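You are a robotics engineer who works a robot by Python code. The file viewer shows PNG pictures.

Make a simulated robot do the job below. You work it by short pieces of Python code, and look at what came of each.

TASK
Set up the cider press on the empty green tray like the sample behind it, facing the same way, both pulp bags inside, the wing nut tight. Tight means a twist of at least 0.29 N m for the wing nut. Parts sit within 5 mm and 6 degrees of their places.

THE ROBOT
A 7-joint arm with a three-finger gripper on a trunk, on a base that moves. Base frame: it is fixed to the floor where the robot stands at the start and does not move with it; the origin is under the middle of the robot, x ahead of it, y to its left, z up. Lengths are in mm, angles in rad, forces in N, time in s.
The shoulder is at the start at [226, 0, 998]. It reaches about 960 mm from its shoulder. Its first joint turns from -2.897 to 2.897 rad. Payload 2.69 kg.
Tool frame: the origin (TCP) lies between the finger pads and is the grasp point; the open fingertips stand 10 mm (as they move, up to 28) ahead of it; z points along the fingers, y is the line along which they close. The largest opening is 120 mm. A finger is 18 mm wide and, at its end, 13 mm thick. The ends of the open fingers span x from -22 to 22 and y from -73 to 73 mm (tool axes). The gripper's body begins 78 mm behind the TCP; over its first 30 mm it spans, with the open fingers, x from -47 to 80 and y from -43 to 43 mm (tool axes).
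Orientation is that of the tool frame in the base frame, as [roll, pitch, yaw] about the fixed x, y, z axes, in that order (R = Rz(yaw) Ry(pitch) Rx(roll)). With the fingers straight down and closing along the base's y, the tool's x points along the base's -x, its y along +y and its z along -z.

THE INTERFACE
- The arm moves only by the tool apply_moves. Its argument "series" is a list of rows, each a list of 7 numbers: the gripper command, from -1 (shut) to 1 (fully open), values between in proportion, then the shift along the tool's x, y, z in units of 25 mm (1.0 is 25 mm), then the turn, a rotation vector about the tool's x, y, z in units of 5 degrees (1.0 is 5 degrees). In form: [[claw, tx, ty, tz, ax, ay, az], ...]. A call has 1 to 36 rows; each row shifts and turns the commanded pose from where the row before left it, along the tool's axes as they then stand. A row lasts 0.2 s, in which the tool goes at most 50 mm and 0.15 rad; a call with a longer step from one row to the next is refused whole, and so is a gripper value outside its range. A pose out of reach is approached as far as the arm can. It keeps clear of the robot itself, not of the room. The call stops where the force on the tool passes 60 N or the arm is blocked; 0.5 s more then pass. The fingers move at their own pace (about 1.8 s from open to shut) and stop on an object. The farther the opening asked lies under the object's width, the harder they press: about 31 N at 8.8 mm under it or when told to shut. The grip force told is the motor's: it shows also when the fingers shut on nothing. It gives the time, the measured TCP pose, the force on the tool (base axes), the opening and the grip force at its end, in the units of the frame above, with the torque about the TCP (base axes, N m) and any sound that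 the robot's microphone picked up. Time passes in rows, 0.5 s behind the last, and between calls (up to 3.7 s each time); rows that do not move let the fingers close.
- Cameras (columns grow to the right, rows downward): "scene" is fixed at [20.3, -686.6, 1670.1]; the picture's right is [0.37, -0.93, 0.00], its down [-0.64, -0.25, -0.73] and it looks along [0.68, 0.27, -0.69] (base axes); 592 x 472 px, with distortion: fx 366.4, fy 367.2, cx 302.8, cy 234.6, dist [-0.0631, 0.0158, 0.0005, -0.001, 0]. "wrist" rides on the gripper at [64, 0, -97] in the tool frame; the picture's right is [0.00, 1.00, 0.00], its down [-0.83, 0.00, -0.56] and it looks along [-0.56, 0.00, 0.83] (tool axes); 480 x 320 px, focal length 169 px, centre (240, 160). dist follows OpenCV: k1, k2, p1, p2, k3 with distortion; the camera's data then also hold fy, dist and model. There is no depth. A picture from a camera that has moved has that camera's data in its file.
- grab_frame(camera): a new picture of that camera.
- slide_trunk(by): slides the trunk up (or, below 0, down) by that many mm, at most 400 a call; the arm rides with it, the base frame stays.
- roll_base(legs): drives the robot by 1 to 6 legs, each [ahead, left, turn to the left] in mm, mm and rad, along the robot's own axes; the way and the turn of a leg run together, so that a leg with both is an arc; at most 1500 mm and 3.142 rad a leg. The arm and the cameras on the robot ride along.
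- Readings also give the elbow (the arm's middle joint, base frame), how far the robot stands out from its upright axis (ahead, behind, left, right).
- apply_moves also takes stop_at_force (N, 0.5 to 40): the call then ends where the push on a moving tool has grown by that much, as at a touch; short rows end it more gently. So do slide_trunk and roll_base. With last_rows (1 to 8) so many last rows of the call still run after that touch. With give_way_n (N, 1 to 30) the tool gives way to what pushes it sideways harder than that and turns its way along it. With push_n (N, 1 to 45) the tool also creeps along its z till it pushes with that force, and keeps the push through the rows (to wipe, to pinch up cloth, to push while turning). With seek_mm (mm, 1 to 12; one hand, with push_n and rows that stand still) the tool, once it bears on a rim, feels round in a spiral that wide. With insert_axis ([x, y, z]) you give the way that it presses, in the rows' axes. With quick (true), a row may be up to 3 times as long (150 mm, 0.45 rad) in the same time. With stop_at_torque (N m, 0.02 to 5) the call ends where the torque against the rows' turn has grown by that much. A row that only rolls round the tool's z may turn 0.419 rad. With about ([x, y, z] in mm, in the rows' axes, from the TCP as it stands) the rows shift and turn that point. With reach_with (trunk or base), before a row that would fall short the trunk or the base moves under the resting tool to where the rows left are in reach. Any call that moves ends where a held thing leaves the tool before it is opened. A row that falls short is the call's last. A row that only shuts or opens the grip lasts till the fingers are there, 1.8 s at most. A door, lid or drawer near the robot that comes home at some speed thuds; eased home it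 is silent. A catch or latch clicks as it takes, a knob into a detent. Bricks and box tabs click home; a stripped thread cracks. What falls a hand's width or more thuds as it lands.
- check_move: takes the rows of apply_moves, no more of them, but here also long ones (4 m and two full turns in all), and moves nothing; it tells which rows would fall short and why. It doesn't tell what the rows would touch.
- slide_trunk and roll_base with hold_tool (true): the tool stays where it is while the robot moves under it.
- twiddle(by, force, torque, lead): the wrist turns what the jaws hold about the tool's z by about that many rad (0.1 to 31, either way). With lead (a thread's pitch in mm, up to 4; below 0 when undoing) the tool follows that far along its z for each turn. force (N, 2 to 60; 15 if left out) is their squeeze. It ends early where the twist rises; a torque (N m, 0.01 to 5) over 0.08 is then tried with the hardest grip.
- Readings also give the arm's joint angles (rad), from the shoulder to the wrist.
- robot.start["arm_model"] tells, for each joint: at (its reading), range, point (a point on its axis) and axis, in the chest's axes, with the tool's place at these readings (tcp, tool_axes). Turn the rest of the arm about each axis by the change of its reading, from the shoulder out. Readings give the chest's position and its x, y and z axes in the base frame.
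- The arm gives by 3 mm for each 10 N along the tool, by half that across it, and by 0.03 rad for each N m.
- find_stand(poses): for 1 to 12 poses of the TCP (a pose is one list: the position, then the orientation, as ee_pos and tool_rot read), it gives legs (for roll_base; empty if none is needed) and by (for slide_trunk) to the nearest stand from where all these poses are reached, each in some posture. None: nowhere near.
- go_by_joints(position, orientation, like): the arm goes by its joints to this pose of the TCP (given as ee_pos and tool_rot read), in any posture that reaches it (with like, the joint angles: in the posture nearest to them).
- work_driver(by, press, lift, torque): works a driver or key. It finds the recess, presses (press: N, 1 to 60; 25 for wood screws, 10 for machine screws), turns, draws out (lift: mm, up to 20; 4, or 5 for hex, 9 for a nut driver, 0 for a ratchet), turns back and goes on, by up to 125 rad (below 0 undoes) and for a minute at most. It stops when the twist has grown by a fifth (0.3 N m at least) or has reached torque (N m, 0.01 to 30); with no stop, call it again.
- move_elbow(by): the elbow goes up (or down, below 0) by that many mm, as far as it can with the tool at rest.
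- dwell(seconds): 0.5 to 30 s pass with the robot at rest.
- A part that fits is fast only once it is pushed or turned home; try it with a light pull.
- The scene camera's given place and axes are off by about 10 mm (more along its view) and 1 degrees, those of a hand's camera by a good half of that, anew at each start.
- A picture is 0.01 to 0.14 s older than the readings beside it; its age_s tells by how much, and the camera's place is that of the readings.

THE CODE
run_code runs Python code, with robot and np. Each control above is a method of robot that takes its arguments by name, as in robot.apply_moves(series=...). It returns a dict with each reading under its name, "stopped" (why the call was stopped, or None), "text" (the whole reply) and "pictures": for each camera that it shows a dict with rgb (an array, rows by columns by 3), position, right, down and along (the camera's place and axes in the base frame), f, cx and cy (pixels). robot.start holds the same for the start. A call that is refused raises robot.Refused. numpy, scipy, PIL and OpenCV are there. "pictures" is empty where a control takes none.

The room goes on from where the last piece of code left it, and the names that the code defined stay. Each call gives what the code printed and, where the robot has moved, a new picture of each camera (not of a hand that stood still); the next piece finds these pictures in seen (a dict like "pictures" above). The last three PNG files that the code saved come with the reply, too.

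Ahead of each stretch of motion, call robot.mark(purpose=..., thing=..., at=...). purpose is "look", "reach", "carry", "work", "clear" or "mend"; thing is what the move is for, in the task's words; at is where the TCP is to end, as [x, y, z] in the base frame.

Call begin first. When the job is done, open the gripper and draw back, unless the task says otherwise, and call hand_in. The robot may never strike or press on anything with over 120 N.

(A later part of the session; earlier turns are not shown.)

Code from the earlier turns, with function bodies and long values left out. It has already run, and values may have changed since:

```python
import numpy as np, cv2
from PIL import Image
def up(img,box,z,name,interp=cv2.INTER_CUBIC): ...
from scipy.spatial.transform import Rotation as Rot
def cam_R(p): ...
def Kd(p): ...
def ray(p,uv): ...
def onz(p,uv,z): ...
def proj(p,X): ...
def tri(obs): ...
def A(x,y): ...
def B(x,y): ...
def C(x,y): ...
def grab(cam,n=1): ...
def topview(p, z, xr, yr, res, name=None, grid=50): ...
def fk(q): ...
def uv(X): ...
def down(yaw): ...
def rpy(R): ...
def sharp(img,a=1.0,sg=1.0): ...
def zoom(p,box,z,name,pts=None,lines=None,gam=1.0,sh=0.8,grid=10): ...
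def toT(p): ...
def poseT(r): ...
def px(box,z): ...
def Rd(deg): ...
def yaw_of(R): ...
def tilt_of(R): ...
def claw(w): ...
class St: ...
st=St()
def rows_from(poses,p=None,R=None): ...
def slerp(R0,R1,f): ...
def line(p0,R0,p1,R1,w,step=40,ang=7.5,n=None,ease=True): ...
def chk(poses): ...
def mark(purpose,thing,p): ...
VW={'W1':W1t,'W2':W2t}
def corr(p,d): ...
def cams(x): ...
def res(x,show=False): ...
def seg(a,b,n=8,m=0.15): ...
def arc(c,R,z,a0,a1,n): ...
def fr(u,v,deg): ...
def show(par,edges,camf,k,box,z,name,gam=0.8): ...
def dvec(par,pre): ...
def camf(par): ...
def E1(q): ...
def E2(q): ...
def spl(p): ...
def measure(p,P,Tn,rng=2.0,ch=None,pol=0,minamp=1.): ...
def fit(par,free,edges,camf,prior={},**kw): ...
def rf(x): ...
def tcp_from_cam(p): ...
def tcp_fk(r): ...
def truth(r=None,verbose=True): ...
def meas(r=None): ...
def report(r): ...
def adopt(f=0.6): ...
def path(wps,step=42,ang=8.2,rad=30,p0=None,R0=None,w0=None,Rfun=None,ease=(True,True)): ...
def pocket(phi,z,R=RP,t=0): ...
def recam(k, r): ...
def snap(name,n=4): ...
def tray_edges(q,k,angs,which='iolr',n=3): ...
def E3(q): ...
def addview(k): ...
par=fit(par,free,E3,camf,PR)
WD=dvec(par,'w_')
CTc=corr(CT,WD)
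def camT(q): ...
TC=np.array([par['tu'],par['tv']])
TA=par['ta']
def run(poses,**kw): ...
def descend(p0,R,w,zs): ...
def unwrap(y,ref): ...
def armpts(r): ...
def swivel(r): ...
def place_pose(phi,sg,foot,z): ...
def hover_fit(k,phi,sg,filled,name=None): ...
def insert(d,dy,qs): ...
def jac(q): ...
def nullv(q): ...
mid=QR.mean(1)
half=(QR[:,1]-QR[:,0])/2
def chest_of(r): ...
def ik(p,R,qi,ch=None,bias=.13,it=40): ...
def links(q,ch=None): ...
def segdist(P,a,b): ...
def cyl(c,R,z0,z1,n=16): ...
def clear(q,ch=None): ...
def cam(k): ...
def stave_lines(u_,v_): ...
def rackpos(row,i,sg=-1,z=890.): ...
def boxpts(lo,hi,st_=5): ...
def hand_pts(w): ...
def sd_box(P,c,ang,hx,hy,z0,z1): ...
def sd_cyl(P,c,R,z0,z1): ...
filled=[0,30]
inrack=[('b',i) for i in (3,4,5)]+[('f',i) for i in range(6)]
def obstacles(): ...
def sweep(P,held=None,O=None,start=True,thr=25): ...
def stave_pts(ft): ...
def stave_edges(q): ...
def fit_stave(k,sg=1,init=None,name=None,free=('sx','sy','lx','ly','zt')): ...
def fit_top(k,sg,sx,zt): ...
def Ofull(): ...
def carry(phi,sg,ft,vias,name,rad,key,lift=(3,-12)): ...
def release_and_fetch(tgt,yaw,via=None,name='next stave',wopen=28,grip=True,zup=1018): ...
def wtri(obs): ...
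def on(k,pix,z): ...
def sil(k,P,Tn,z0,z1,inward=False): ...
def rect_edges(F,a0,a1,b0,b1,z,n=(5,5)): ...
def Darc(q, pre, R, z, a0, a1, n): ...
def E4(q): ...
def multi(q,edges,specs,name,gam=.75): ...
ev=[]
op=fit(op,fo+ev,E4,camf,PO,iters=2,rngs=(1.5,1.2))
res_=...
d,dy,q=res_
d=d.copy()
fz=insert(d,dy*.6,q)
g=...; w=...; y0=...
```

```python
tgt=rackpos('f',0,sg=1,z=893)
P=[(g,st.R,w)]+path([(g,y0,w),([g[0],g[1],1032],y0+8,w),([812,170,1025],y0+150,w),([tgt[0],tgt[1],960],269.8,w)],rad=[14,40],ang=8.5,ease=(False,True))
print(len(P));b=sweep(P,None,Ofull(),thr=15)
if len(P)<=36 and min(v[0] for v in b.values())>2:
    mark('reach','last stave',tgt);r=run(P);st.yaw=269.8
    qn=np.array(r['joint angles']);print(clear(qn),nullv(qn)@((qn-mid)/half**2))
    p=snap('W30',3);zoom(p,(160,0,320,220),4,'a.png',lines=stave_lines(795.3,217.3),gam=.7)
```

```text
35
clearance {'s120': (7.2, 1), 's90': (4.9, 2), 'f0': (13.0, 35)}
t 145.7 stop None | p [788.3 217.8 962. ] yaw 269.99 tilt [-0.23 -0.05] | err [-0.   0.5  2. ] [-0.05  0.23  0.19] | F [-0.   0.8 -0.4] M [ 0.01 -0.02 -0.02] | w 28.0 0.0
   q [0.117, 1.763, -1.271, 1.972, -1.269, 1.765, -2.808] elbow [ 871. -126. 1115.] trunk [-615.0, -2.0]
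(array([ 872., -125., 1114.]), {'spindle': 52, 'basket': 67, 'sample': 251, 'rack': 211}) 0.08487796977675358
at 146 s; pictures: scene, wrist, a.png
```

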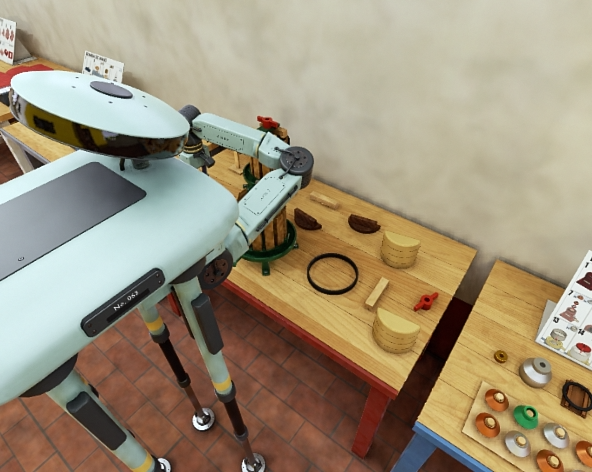

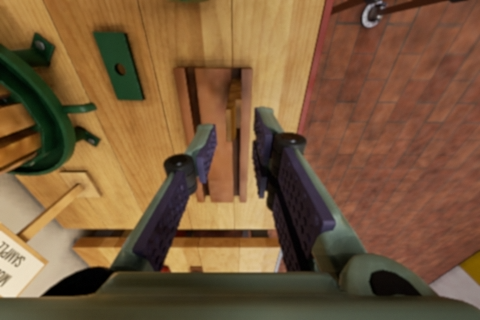

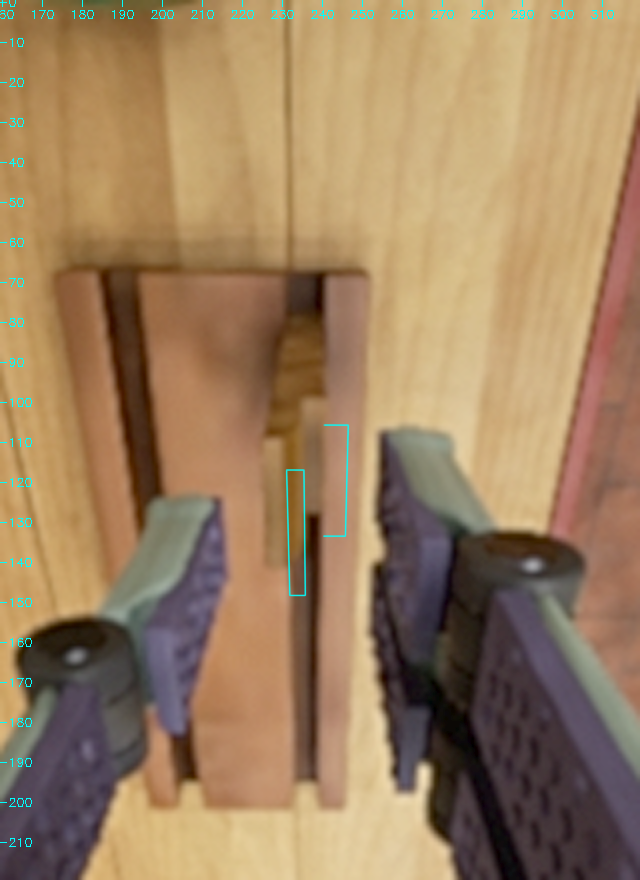

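```python
zoom(cam('W30'),(200,70,280,160),6,'b.png',lines=stave_lines(795.3,217.3),gam=.7)
adopt(.5)
R=Rd(269.8);P=[(np.array([788.3,217.3,z]),R,28) for z in (940,915,898,892)]+[(np.array([788.3,217.3,892]),R,0.)]
r=run(P);print(clear(np.array(r['joint angles'])))
inrack.remove(('f',0));p=snap('W31',3)
ft=fit_top('W31',1,st.mp[1]-217.5,st.mp[2]-923.3);print(ft)
adopt(.4)
res_=carry(60,1,ft,[([850,185],.45),(pocket(60,0,R=128),1),(pocket(60,0,R=100),1)],'last stave',[35,40,12,10],'W32',lift=(6,-3))
```

```text
t 147.8 stop None | p [788.1 217.6 891.8] yaw 269.79 tilt [0.25 0.29] | err [-0.2  0.3 -0.2] [ 0.29 -0.25 -0.02] | F [-0.6 -0.7  0.1] M [0.02 0.01 0.  ] | w 14.0 30.7
   q [0.131, 1.677, -1.395, 2.046, -1.4, 1.674, -2.786] elbow [ 877. -130. 1082.] trunk [-615.0, -2.0]
(array([ 877., -130., 1080.]), {'spindle': 8, 'basket': 38, 'sample': 227, 'rack': 146})
sx=0.51(0.19)  zt=-30.42(0.26)
edges 3 off: []
[  0.513   0.    139.583]
19 rows, yaw 269.8 -> 149.9
clearance {'s30': (6.9, 19), 's90': (6.9, 19), 'tray': (10.5, 19)}
t 152.1 stop None | p [881.6  69.  971.9] yaw 150.03 tilt [-0.09  0.05] | err [-0.7  1.6 -0.2] [0.05 0.09 0.1 ] | F [ 0.2 -0.4  0. ] M [0.01 0.   0.  ] | w 14.0 31.1
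   q [0.613, 1.902, -1.306, 2.028, -1.154, 1.649, -1.152] elbow [ 815. -284. 1165.] trunk [-615.0, -2.0]
du=0.00(1.50)  dv=0.00(1.50)  dz=0.00(0.70)  ra=0.00(0.06)  rb=0.00(0.06)  rc=0.00(0.15)
edges 0 off: []
sx=1.80(0.17)  sy=0.42(0.08)  lx=0.24(0.09)  ly=-0.21(0.09)  zt=-31.53(0.24)
edges 7 off: ['W32/in:-0.62']
foot in tool [  2.39  -0.09 138.47] | need radial -0.99 tang -3.54 dz -12.1 dyaw -0.10
at 152 s; pictures: scene, wrist, b.png, a.png
```

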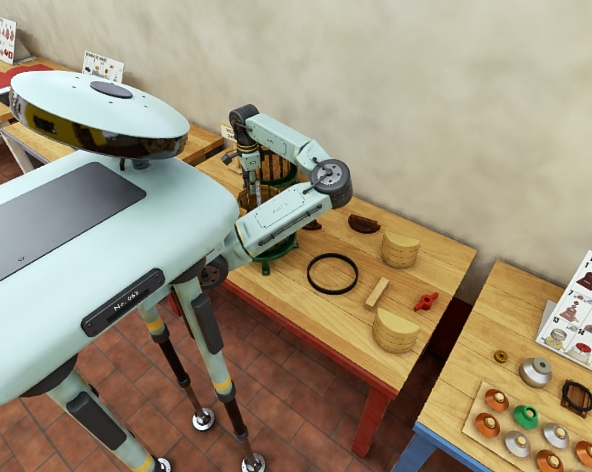

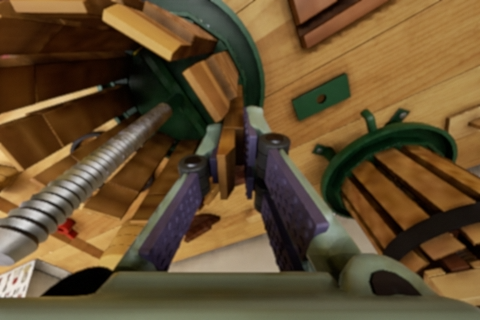

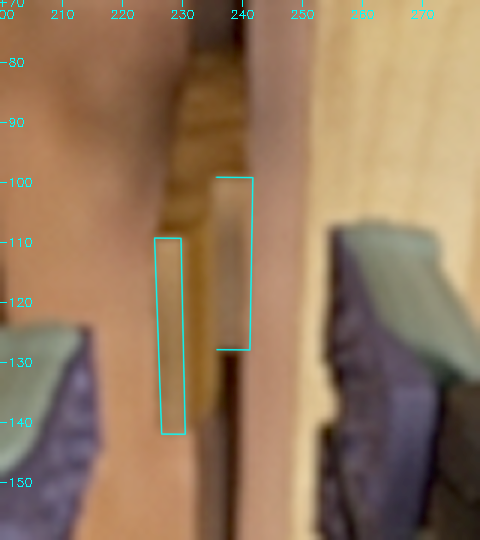

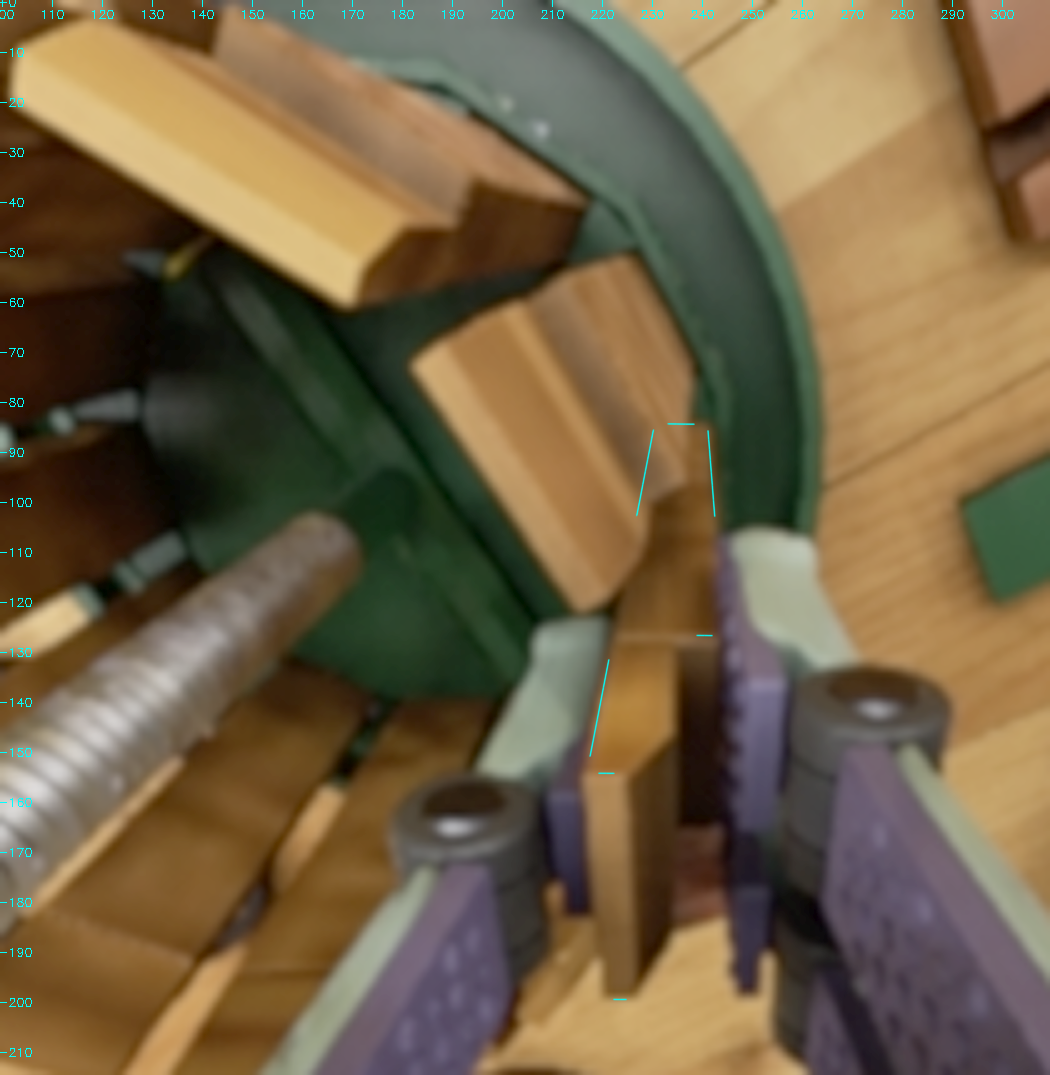

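```python
def view_cf(k):
    p=VW[k]
    def cf(q):
        c_=corr(p,WD);Rr=Rot.from_rotvec(np.radians([q['ra'],q['rb'],q['rc']])).as_matrix()
        c_['position']=p['tp']+Rr@(c_['position']-p['tp'])+[q['du'],q['dv'],q['dz']]
        for a_ in ('right','down','along'): c_[a_]=Rr@c_[a_]
        return {k:c_}
    return cf
PV=dict(du=(0,1.5),dv=(0,1.5),dz=(0,.7),ra=(0,.06),rb=(0,.06),rc=(0,.15))
def alt_edges(k,phi):
    def ed(q):
        E=[(k,'rim',arc(TC,par['rimR'],par['rimz'],phi-8,phi+22,6),dict(ch=[1,0,0])),(k,'rim2',arc(TC,par['rimR'],par['rimz'],phi+25,phi+52,6),dict(ch=[1,0,0])),
           (k,'sp',arc(TC,par['sR'],par['sz'],phi-70,phi+70,8),dict(ch=[0,0,1]))]
        for an in (phi+30,phi+60):
            F=fr(TC[0],TC[1],an+TA);E.append((k,'ring%d'%an,seg(F(90.5,-22,821.5),F(90.5,22,821.5),4,.2),dict(ch=[.3,.5,.2])))
        return E
    return ed
for k,phi in (('W6',0),('W10',30),('W32',60)):
    z0=dict(du=0.,dv=0.,dz=0.,ra=0.,rb=0.,rc=0.)
    qa=fit(z0,list(z0),alt_edges(k,phi),view_cf(k),PV,rngs=(2,1.5,1.2))
    a_=np.radians(phi);rt=lambda q:(round(q['du']*np.cos(a_)+q['dv']*np.sin(a_),2),round(-q['du']*np.sin(a_)+q['dv']*np.cos(a_),2))
    if k!='W32':
        qb=fit(z0,list(z0),lambda q:tray_edges(par,k,[phi+30*i for i in range(1,7)])+tray_edges(par,k,[phi],'l')*3,view_cf(k),PV,verbose=False);print(k,'pockets',rt(qb))
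    print(k,'alt',rt(qa))
c_=view_cf('W32')(qa)['W32']
F=fr(TC[0],TC[1],90+TA);L=[P for (_,_,(P,_),_) in alt_edges('W32',60)(qa)]
for an in (90,120):
    F=fr(TC[0],TC[1],an+TA);L.append(np.array([F(69.6,-15,974.5),F(69.6,15,974.5),F(73.2,15,974.5),F(73.2,-15,974.5),F(69.6,-15,974.5)]))
zoom(c_,(0,0,280,270),4,'a.png',lines=L,gam=.7,sh=0)
i1=zoom(VW['W32'],(220,70,255,110),14,None,gam=.5,sh=.3);i2=zoom(VW['W31'],(220,70,255,110),14,None,gam=.5,sh=.3);Image.fromarray(np.hstack([i1,i2])).save('b.png')
```

```text
du=-0.05(0.19)  dv=-0.05(0.24)  dz=-0.82(0.07)  ra=0.05(0.07)  rb=0.04(0.07)  rc=-0.01(0.15)
edges 5 off: []
W6 pockets (np.float64(-0.36), np.float64(0.03))
W6 alt (np.float64(-0.05), np.float64(-0.05))
du=0.07(0.15)  dv=0.35(0.26)  dz=0.35(0.11)  ra=-0.00(0.06)  rb=-0.02(0.05)  rc=-0.06(0.16)
edges 5 off: []
W10 pockets (np.float64(0.5), np.float64(-0.26))
W10 alt (np.float64(0.24), np.float64(0.27))
du=-0.54(0.21)  dv=-0.00(0.22)  dz=-0.33(0.08)  ra=0.01(0.06)  rb=-0.02(0.05)  rc=-0.04(0.16)
edges 5 off: ['W32/ring90:-0.67']
W32 alt (np.float64(-0.27), np.float64(0.47))
at 152 s; pictures: a.png, b.png
```

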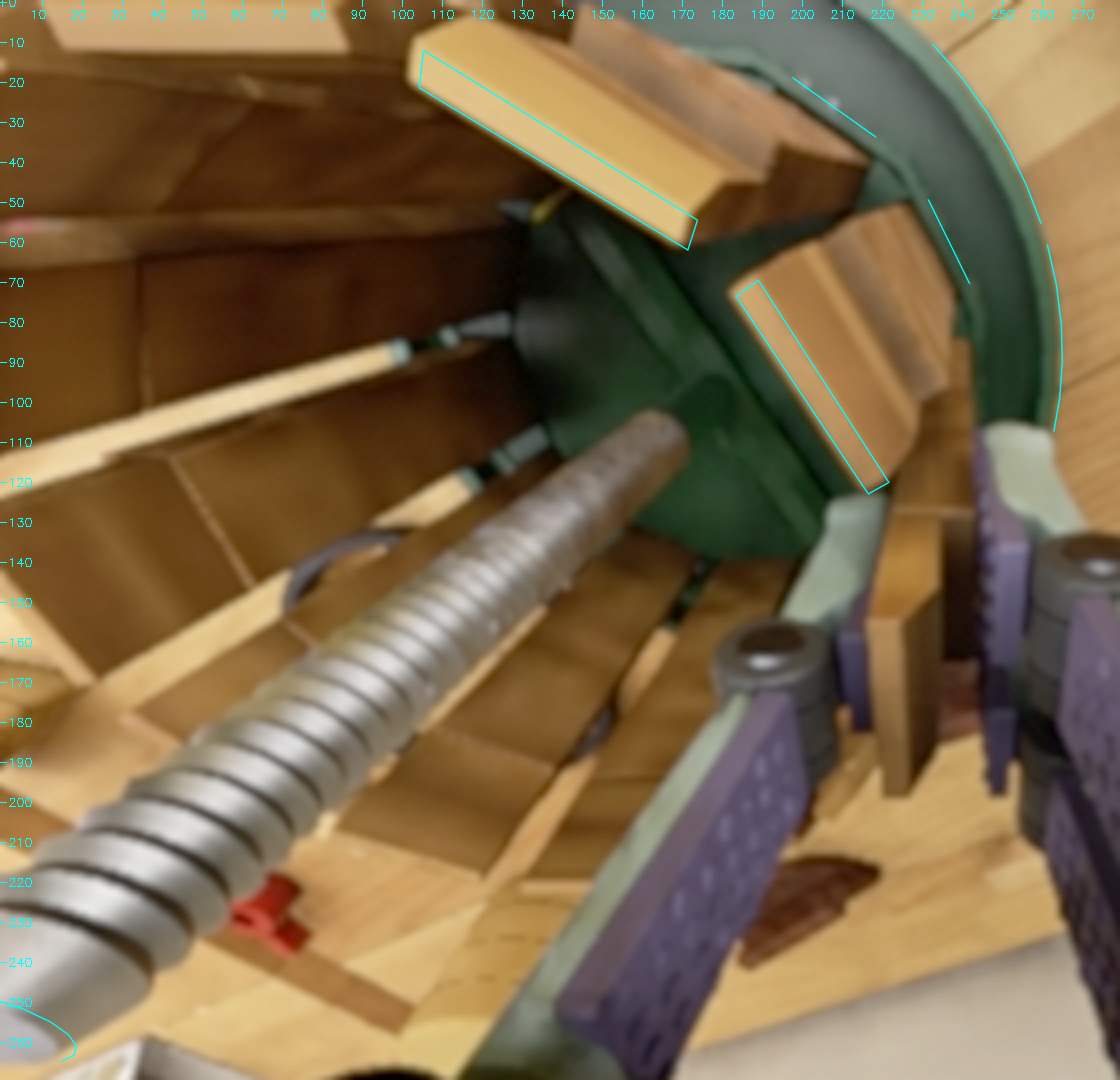

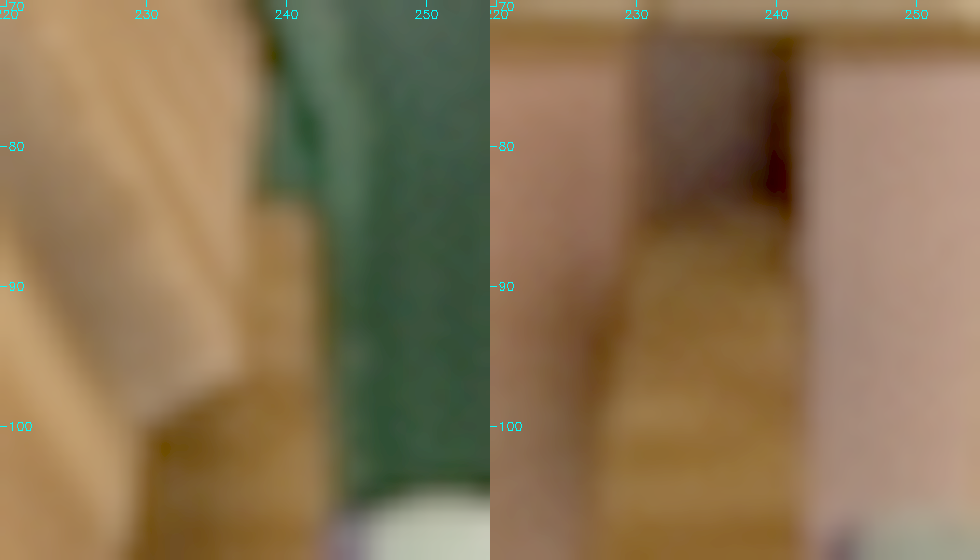

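```python
d,dy,q=res_
a_=np.radians(60);d=np.array([-0.7*np.cos(a_)+3.5*np.sin(a_),-0.7*np.sin(a_)-3.5*np.cos(a_),-11.8])
fz=insert(d,dy,q)
p=snap('W33',2);zoom(p,(160,40,300,210),5,'a.png',gam=.7)
```

```text
t 153.3 stop stopped in row 3: the force on the tool changed by as much as was asked; the commanded pose now lies on the row's line, as far along as the tool got | p [885.4  65.  965.7] yaw 150.08 tilt [-0.04 -0.05] | err [ 0.4  0.  27.4] [-0.05  0.04  0.25] | F [ 0.4 -0.4 -1.7] M [0.02 0.01 0.  ] | w 14.0 30.5
   q [0.62, 1.894, -1.316, 2.03, -1.168, 1.646, -1.164] elbow [ 812. -288. 1163.] trunk [-616.0, -2.0]
   >> stopped in row 3: the force on the tool changed by as much as was asked; the commanded pose now lies on the row's line, as far along as the tool got
foot z 827.2 (seated about 803.8)
at 153 s; pictures: scene, wrist, a.png
```

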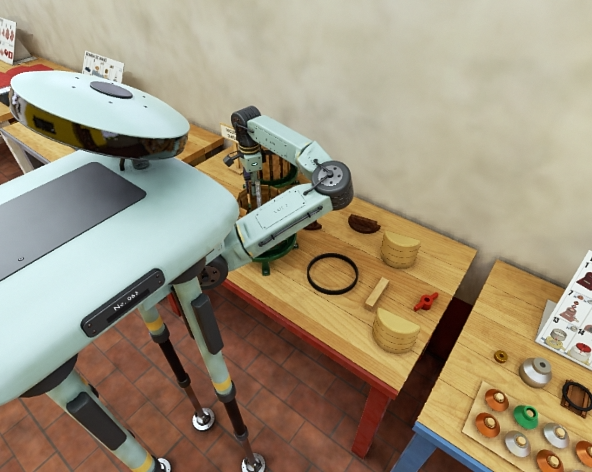

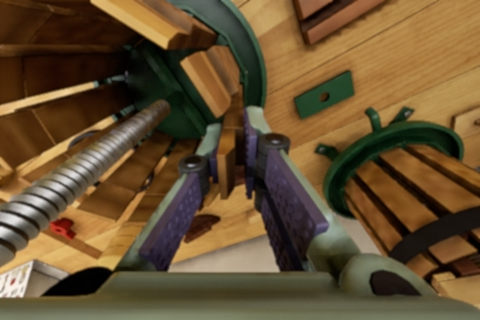

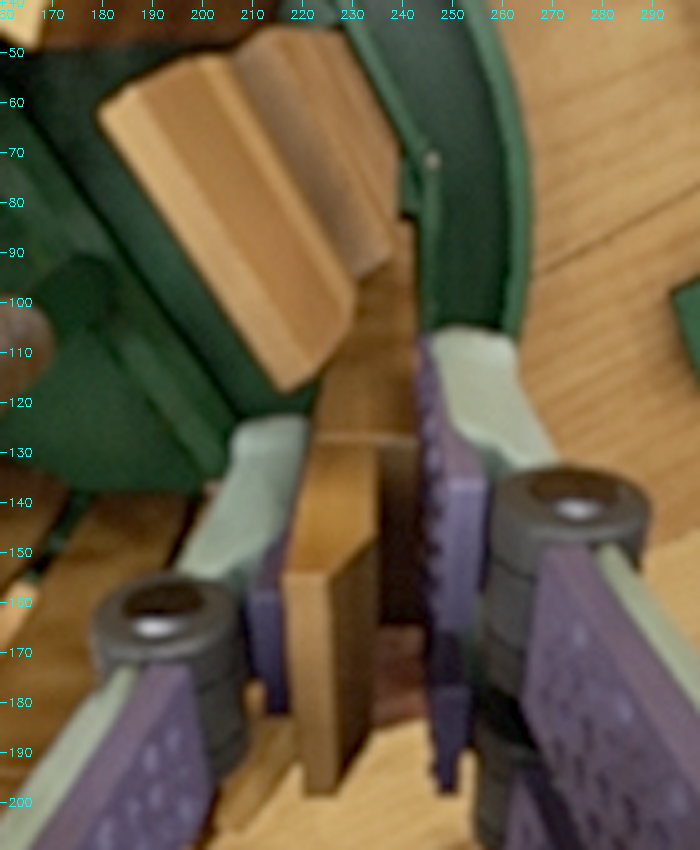

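```python
p=snap('W33',8)
z0=dict(du=0.,dv=0.,dz=0.,ra=0.,rb=0.,rc=0.)
def ed33(q):
    E=alt_edges('W33',60)(q);E=[e for e in E if e[1]!='sp']
    F=fr(TC[0],TC[1],90+TA);E.append(('W33','n1',seg(F(69.6,-15,974.5),F(69.6,15,974.5),4),{}));return E
qa=fit(z0,list(z0),ed33,view_cf('W33'),PV,rngs=(2,1.5,1.2));c_=view_cf('W33')(qa)['W33']
qs=fit_stave('W33',1,dict(sx=1.8,zt=-31.5))
Rcw=cam_R(c_).T@cam_R(CTc);foot=c_['position']+Rcw@(qs['foot']-CTc['position']);d=pocket(60,821.5)-foot
print('foot',qs['foot'],'need rad %.2f tang %.2f dz %.1f'%(d[0]*np.cos(a_)+d[1]*np.sin(a_),-d[0]*np.sin(a_)+d[1]*np.cos(a_),d[2]))
F=fr(TC[0],TC[1],60+TA);L=[np.array([F(66.6,-16.1,821.5),F(66.6,16.1,821.5),F(86.6,16.1,821.5),F(86.6,-16.1,821.5)])]
i1=zoom(c_,(225,68,255,100),18,None,gam=.55,sh=.3,lines=L);i2=zoom(c_,(225,68,255,100),18,None,gam=.55,sh=.3);i3=zoom(VW['W10'],(225,68,255,100),18,None,gam=.55,sh=.3)
Image.fromarray(np.hstack([i1,i2,i3])).save('a.png')
for k in ('W32','W33','W10','W6'): print(k,'R',VW[k]['rgb'][77:90,240,0],'G',VW[k]['rgb'][77:90,240,1])
```

```text
du=-0.74(0.34)  dv=0.67(0.16)  dz=0.09(0.44)  ra=0.02(0.05)  rb=-0.00(0.06)  rc=-0.05(0.15)
edges 5 off: []
sx=1.71(0.16)  sy=0.42(0.08)  lx=0.22(0.09)  ly=-0.15(0.09)  zt=-31.44(0.23)
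edges 7 off: ['W33/in:0.43']
foot [  2.228   0.049 138.558] need rad 0.37 tang 1.07 dz -5.7
W32 R [25 25 25 24 24 26 32 53 77 90 94 93 93] G [37 38 39 40 40 39 38 45 54 59 59 58 58]
W33 R [ 45  45  46  46  43  36  40  69  98 109 110 109 108] G [49 49 49 47 40 27 22 43 65 72 72 70 70]
W10 R [ 50  48  48  50  46  31  23  56  91 106 113 115 115] G [79 78 78 78 70 45 22 40 63 73 76 77 74]
W6 R [ 47  47  47  47  48  44  30  24  53  86 103 111 115] G [72 72 73 74 74 67 44 24 38 59 69 74 76]
at 153 s; pictures: a.png
```

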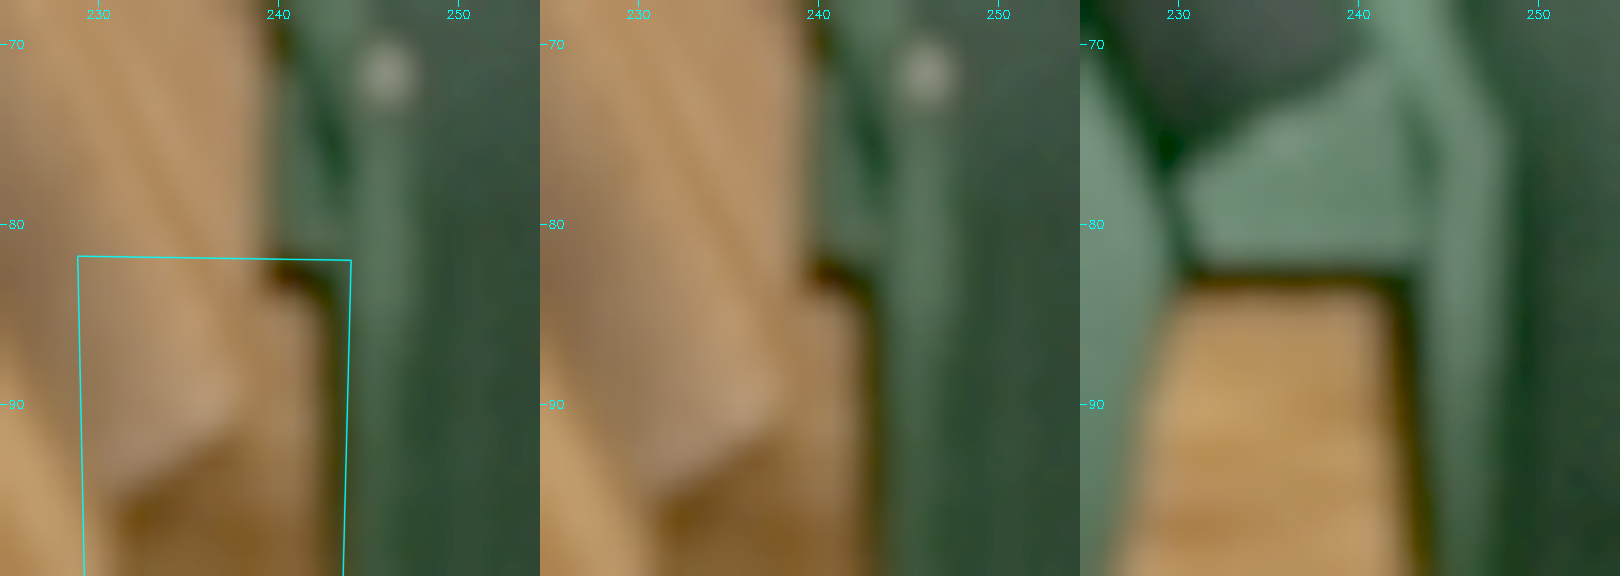

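```python
mark('mend','last stave',[884.5,66,943])
p0=st.p+np.array([-np.sin(a_),np.cos(a_),0])*1.4+np.array([np.cos(a_),np.sin(a_),0])*0.2
r=run(descend(p0,st.R,0,[st.p[2]-.5]+list(np.arange(st.p[2]-3.5,936,-3.5))),stop_at_force=5)
print('foot z',st.mp[2]-138.5)
```

```text
t 155.8 stop stopped in row 9: the force on the tool changed by as much as was asked; the commanded pose now lies on the row's line, as far along as the tool got | p [884.5  65.7 945. ] yaw 150.10 tilt [-0.1   0.08] | err [ 0.2 -0.2  7.3] [0.08 0.1  0.27] | F [-0.  -0.2 -0.7] M [0.01 0.03 0.01] | w 14.0 30.6
   q [0.618, 1.869, -1.353, 2.058, -1.204, 1.616, -1.15] elbow [ 814. -289. 1155.] trunk [-616.0, -3.0]
   >> stopped in row 9: the force on the tool changed by as much as was asked; the commanded pose now lies on the row's line, as far along as the tool got
foot z 806.5066787968317
at 156 s; pictures: scene, wrist
```

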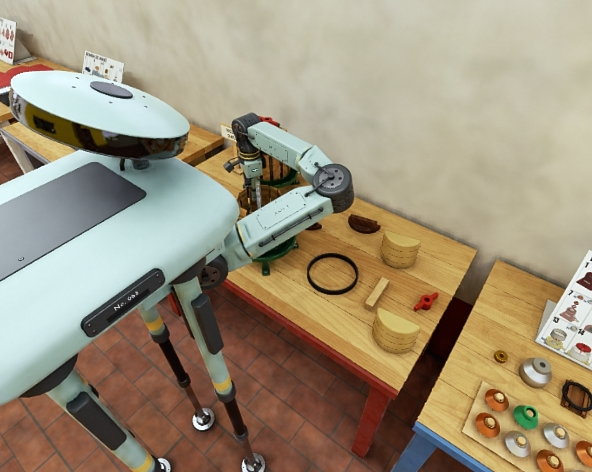

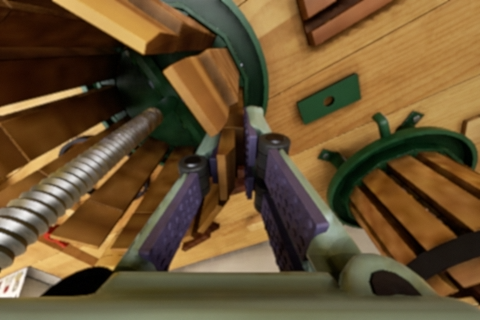

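```python
filled.append(60)
HC=np.array([893.4,-262.1]);phiH=255;aH=np.radians(phiH);yawH=phiH-90
gp=np.r_[HC+82*np.array([np.cos(aH),np.sin(aH)]),800]
g=st.p.copy();y0=unwrap(yaw_of(st.R),150);w=28
P=[(g,st.R,w)]+path([(g,y0,w),([g[0],g[1],1034],y0,w),([925,0,1036],y0+3,w),([915,-130,1020],y0+7,w),(gp+[0,0,70],yawH,w),(gp,yawH,w)],rad=[14,40,60,40])
print(len(P));b=sweep(P,None,Ofull(),thr=25);chk(P)
qq,e=ik(gp-[0,0,30],Rd(yawH),st.last['joint angles'],bias=.09);print(qq,clear(qq))
if min(v[0] for v in b.values())>2:
    mark('reach','hoop',gp-[0,0,29]);r=run(P);st.yaw=yawH
    p=snap('H1',5)
    L=[arc(HC,R_,z_,0,360,73)[0] for R_,z_ in ((86.3,757.7),(79.5,757.7),(79.5,741.6))]
    zoom(cam('H1'),(150,0,480,280),4,'a.png',lines=L,gam=.8)
    up(grab('scene',4)['rgb'],(215,105,315,275),6,'b.png')
```

```text
17
clearance {'spindle': (21.2, 1), 's30': (10.9, 2), 's330': (24.1, 8), 's90': (14.3, 1), 's60': (6.6, 1)}
every row is in reach
[ 1.583  1.744 -1.756  2.094 -1.51   1.325 -2.404] (array([ 545., -470., 1091.]), {'spindle': 282, 'basket': 209, 'sample': 507, 'rack': 373})
t 159.9 stop None | p [ 874.3 -339.9  800.3] yaw 164.96 tilt [-0.19 -0.16] | err [2.2 1.4 0.3] [-0.16  0.19 -0.04] | F [ 0.4 -0.2  0.4] M [0.01 0.01 0.  ] | w 28.0 0.1
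   q [1.602, 1.559, -1.569, 2.098, -1.581, 1.583, -2.395] elbow [ 542. -477. 1034.] trunk [-616.0, -3.0]
at 160 s; pictures: scene, wrist, a.png, b.png
```

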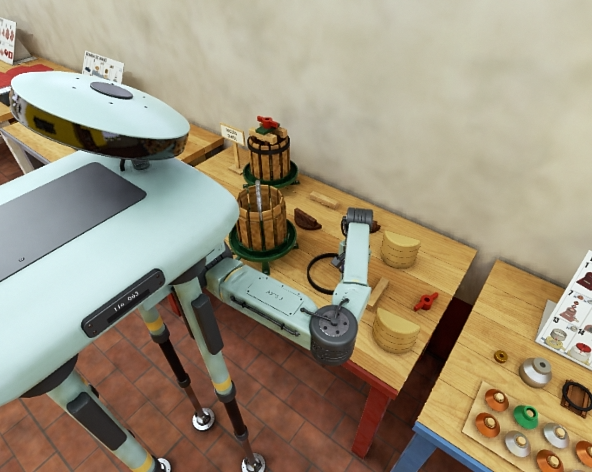

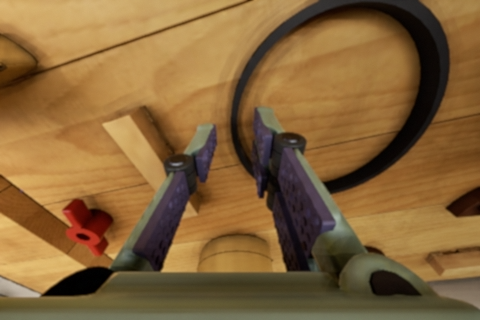

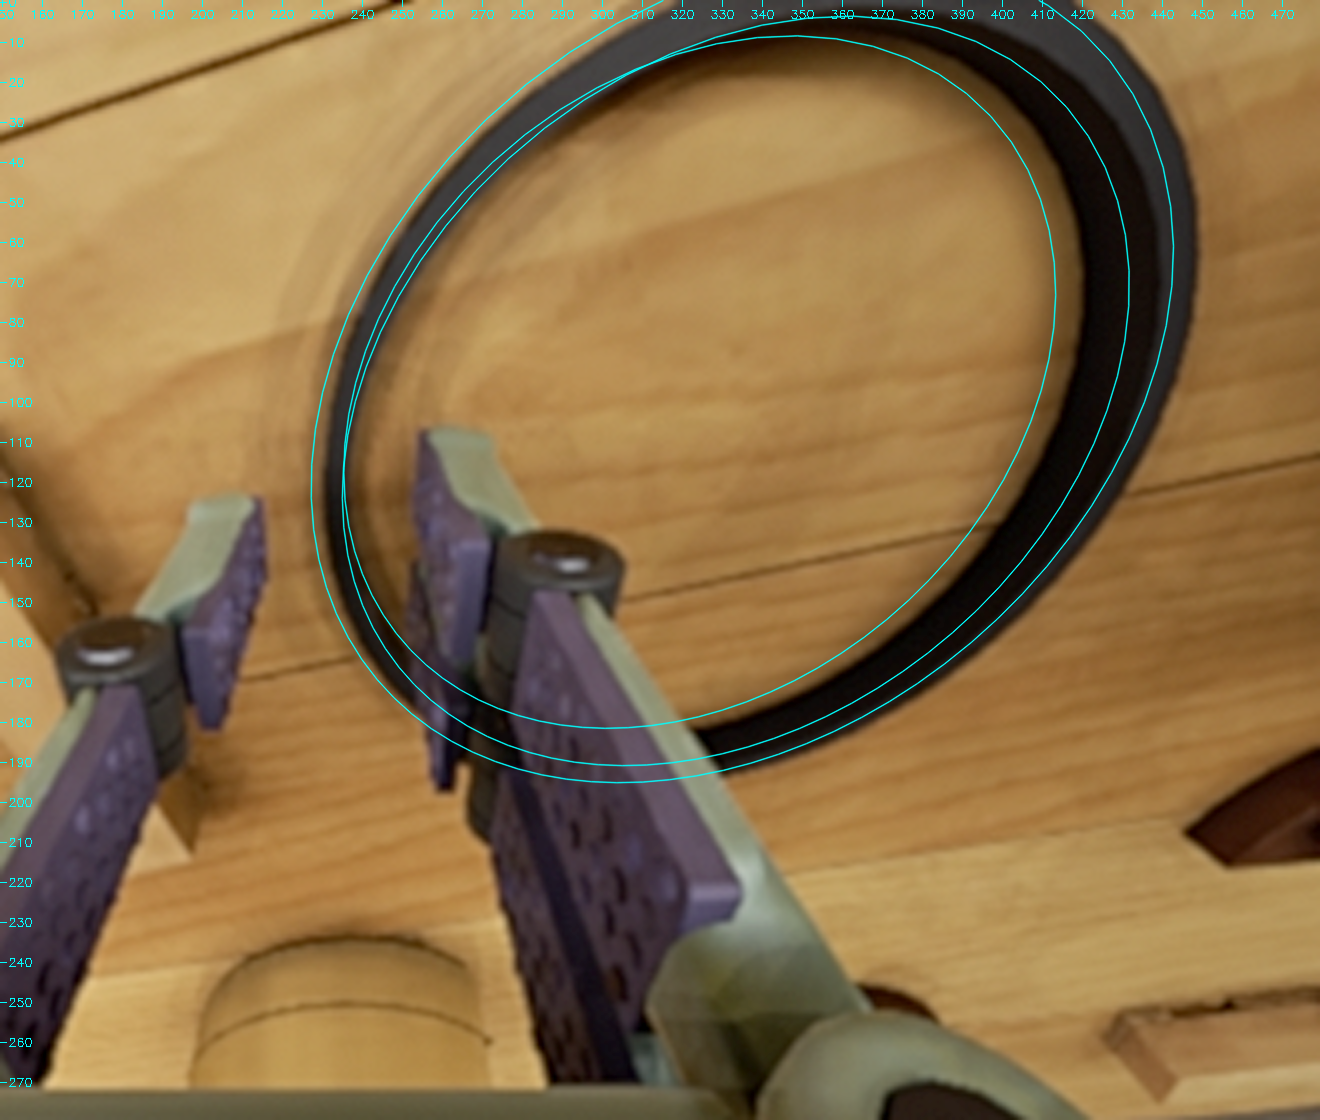

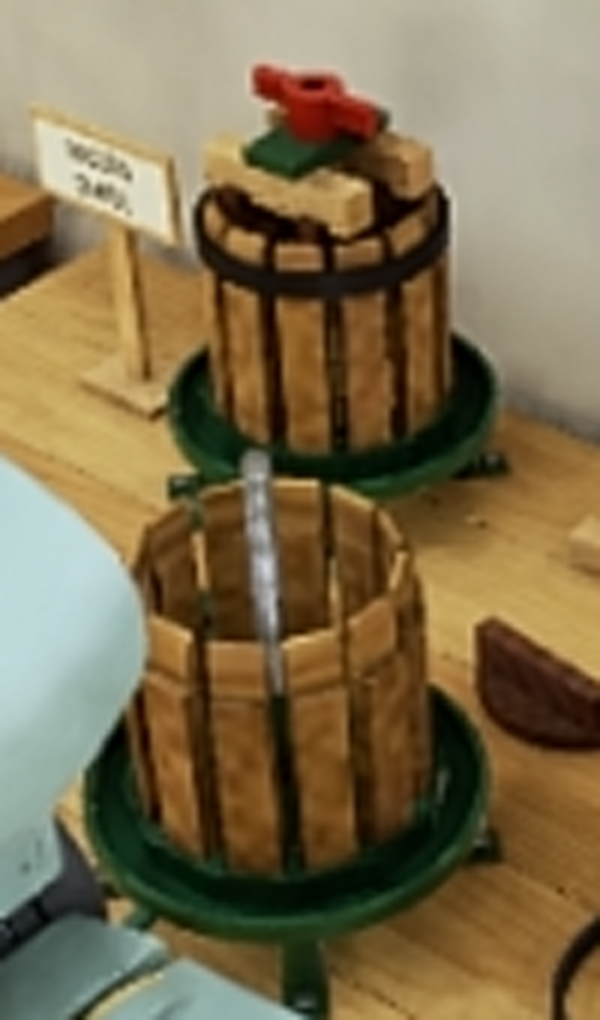

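```python
def E5(q):
    E=[];zt=q['zt'];H=(q['hu'],q['hv'])
    for k in ('W2','W15','W17'):
        for a0 in range(0,360,90):
            E.append((k,'ho%d'%a0,sil(k,*arc(H,q['hRo'],0,a0,a0+80,6),zt,q['hz']),dict(ch=[1,0,0])))
            E.append((k,'hi%d'%a0,sil(k,*arc(H,q['hRi'],0,a0,a0+80,6),zt,q['hz'],True),dict(ch=[1,0,0])))
    for a0 in (5,45,85,125,165,205,245):
        E.append(('H1','ho%d'%a0,sil('H1',*arc(H,q['hRo'],0,a0,a0+36,6),zt,q['hz']),dict(ch=[1,0,0])))
        E.append(('H1','hi%d'%a0,sil('H1',*arc(H,q['hRi'],0,a0,a0+36,6),zt,q['hz'],True),dict(ch=[1,0,0])))
    E.append(('H1','hit',arc(H,q['hRi'],q['hz'],60,140,10),dict(ch=[0,0,1],minamp=.2)))
    return E
hp=dict(op);hp['views']=['W2','W15','W17','H1'];hp.update(hv=-259.5,hRi=80.5,hz=759,zt=743)
ev2=[k for k in ev if k.startswith(('e_W2','e_W15','e_W17'))]
for k in ev2: hp[k]=0.
PH={k:(0,1.2 if k[-1] in 'xyz' else .15) for k in ev2}
hp=fit(hp,['hu','hv','hRi','hRo','hz','zt']+ev2,E5,camf,PH,iters=4,rngs=(4,3,2,1.5))
show(hp,E5,camf,'H1',(210,0,470,210),5,'a.png')
print({k:round(float(hp[k]),2) for k in ev2})
```

```text
hu=893.02(0.18)  hv=-260.70(0.16)  hRi=79.27(0.19)  hRo=85.11(0.21)  hz=762.22(0.34)  zt=745.42(0.39)
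edges 39 off: ['W15/ho180:none', 'W15/hi180:none']
{'e_W2x': -0.08, 'e_W2y': 0.48, 'e_W2z': -0.26, 'e_W2a': 0.06, 'e_W2b': 0.05, 'e_W2c': 0.06, 'e_W15x': -0.38, 'e_W15y': 0.49, 'e_W15z': 0.27, 'e_W15a': 0.01, 'e_W15b': 0.04, 'e_W15c': 0.07, 'e_W17x': -0.73, 'e_W17y': 0.61, 'e_W17z': -0.09, 'e_W17a': -0.02, 'e_W17b': 0.03, 'e_W17c': 0.02}
at 160 s; pictures: a.png
```

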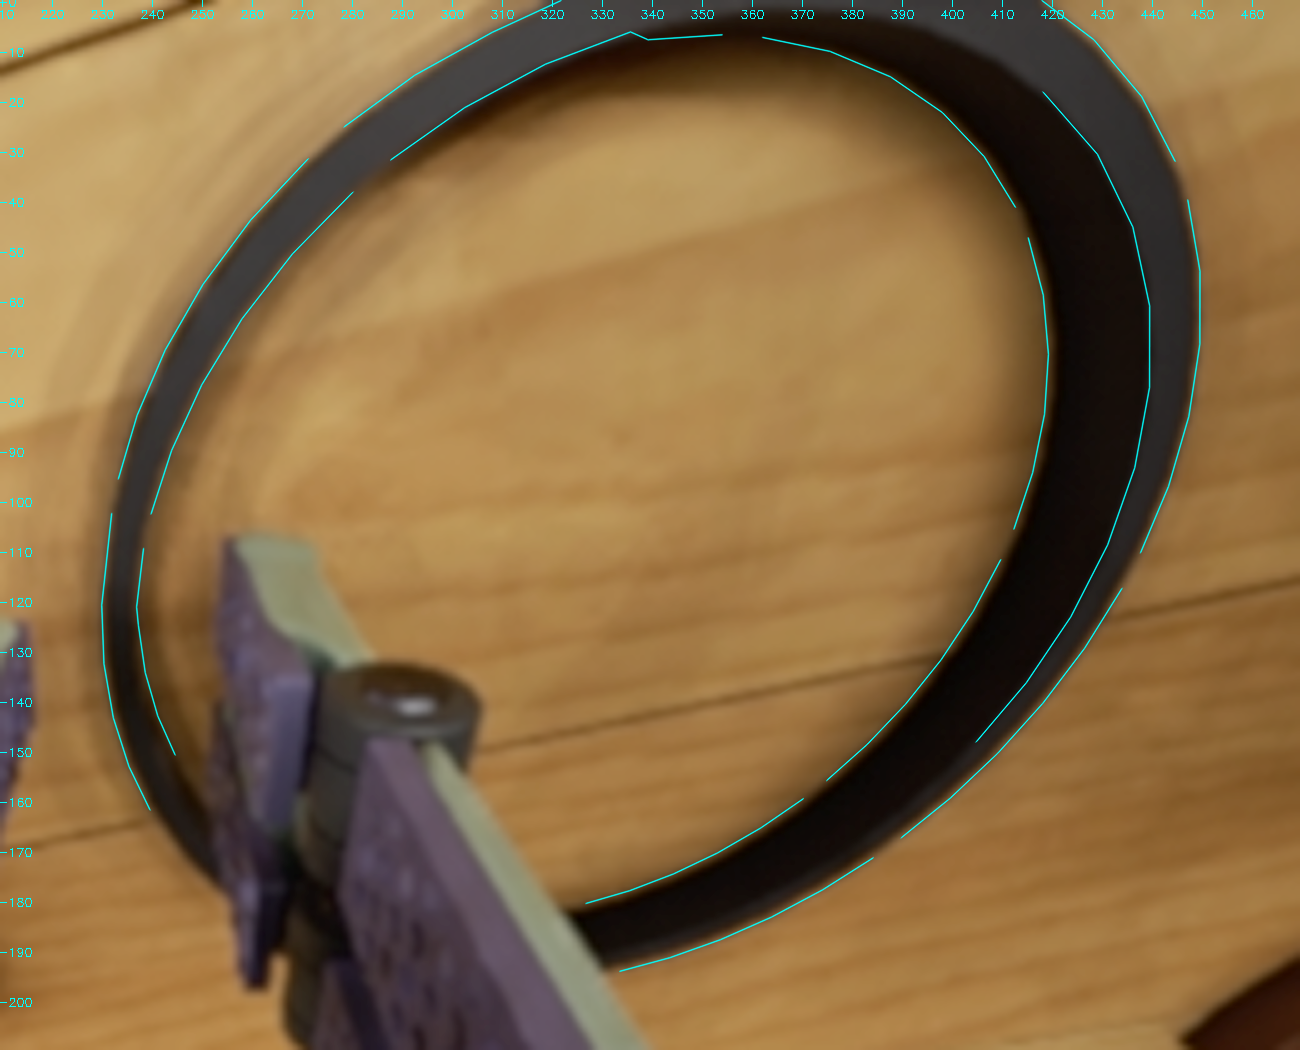

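```python
HC=np.array([hp['hu'],hp['hv']]);ZT=745.4
adopt(.7)
gp=np.r_[HC+80.8*np.array([np.cos(aH),np.sin(aH)]),774.2];R=Rd(yawH)
P=[(np.r_[gp[:2],z],R,22) for z in (792,785,780,776.5,774.2)]
r=run(P,stop_at_force=4)
if r['stopped']: gp=st.p+[0,0,1]
r=run([(gp,R,0.)])
p=snap('H2',4);zoom(cam('H2'),(170,0,480,280),4,'a.png',lines=[arc(HC,R_,z_,0,360,73)[0] for R_,z_ in ((85,762),(79.5,762),(79.5,745.4))],gam=.7)
```

```text
t 161.5 stop None | p [ 872.7 -339.8  774.7] yaw 164.89 tilt [0.23 0.09] | err [ 0.6 -1.1  0.5] [ 0.09 -0.23 -0.11] | F [-0.6  0.7 -0.2] M [0.01 0.   0.03] | w 22.1 0.0
   q [1.613, 1.529, -1.621, 2.103, -1.634, 1.545, -2.396] elbow [ 536. -476. 1019.] trunk [-616.0, -3.0]
t 162.4 stop None | p [ 872.5 -339.6  774.6] yaw 164.99 tilt [0.23 0.09] | err [ 0.4 -0.8  0.4] [ 0.09 -0.23 -0.01] | F [ 0.6 -1.1  0.5] M [-0.02 -0.01  0.03] | w 8.5 30.7
   q [1.613, 1.529, -1.621, 2.105, -1.634, 1.545, -2.398] elbow [ 535. -474. 1020.] trunk [-616.0, -3.0]
   >> mean force: [-0.24, 0.05, 0.02]
at 162 s; pictures: scene, wrist, a.png
```

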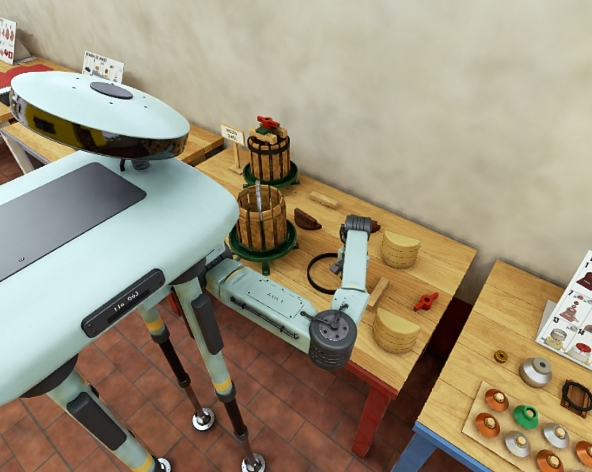

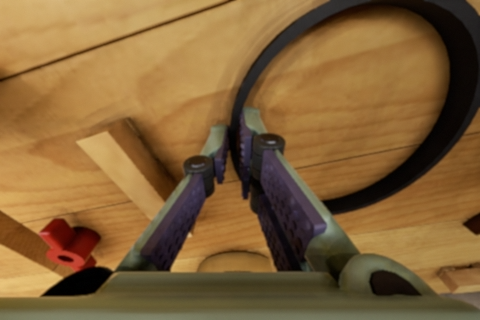

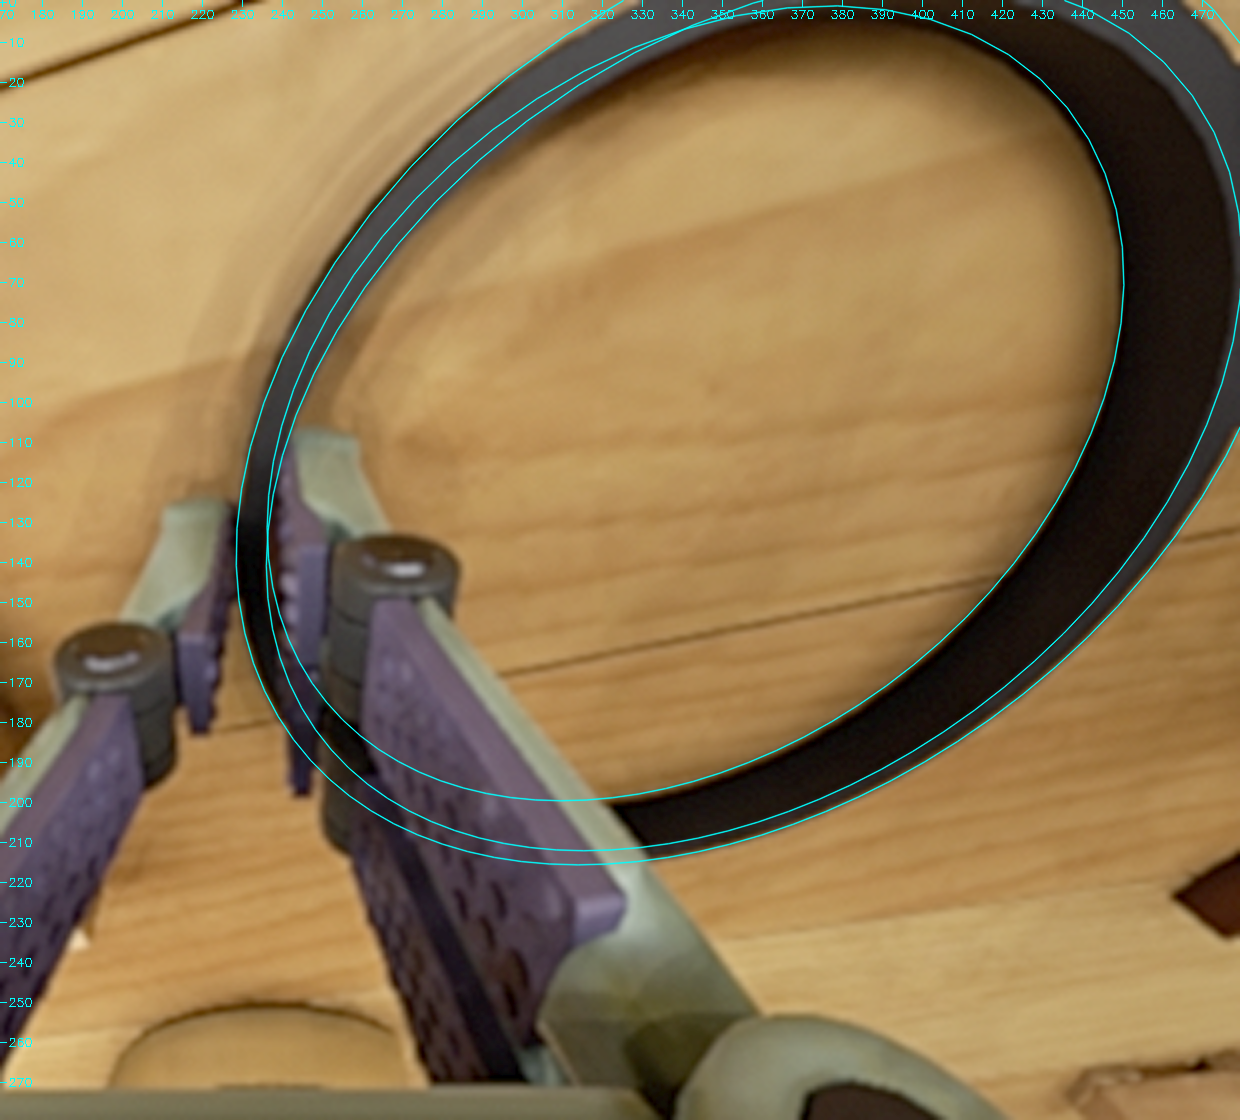

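```python
def hoop_pts(q,R_,h,a0,a1,n):
    P,Tn=arc((0,0),R_,h,a0,a1,n)   # hoop frame: z up from its top face; tool frame has z down
    M=np.diag([1,1,-1.]);Rr=Rot.from_euler('xy',[q['rx'],q['ry']],degrees=True).as_matrix()
    return (P@M)@Rr.T+[q['cx'],q['cy'],q['cz']],(Tn@M)@Rr.T
def hoop_edges(q):
    k=q['k'];E=[]
    for a0 in (-75,-45,110,140): E.append((k,'o%d'%a0,hoop_pts(q,85.1,0,a0,a0+26,6),{}))
    for a0 in (45,75,105,135): E.append((k,'ib%d'%a0,hoop_pts(q,79.3,-16.8,a0,a0+26,6),{}))
    for a0 in (-75,-45): E.append((k,'it%d'%a0,hoop_pts(q,79.3,0,a0,a0+26,6),{}))
    return E
g=st.p.copy();y0=yawH
P=path([(g,y0,0),(g+[0,0,120],y0,0),([860,-315,1040],y0,0)],step=36,rad=[60])
mark('carry','hoop',pocket(255,999,R=80.8))
r=run(P)
p=snap('H3',5)
hq=dict(k='H3',cx=0.,cy=80.8,cz=12.6,rx=0.,ry=0.)
show(hq,hoop_edges,camT,'H3',(170,0,480,280),4,'a.png')
print(robot.dwell(seconds=0.5)['text']) if False else None
```

```text
t 164.7 stop None | p [ 857.8 -318.  1043. ] yaw 164.99 tilt [ 0.1  -0.32] | err [-2.2 -3.   3. ] [-0.32 -0.1  -0.01] | F [ 1.1 -0.2 -3.3] M [-0.2   0.06  0.  ] | w 8.6 30.9
   q [1.606, 1.92, -1.131, 1.955, -1.075, 1.817, -2.4] elbow [ 536. -449. 1174.] trunk [-616.0, -3.0]
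at 165 s; pictures: scene, wrist, a.png
```

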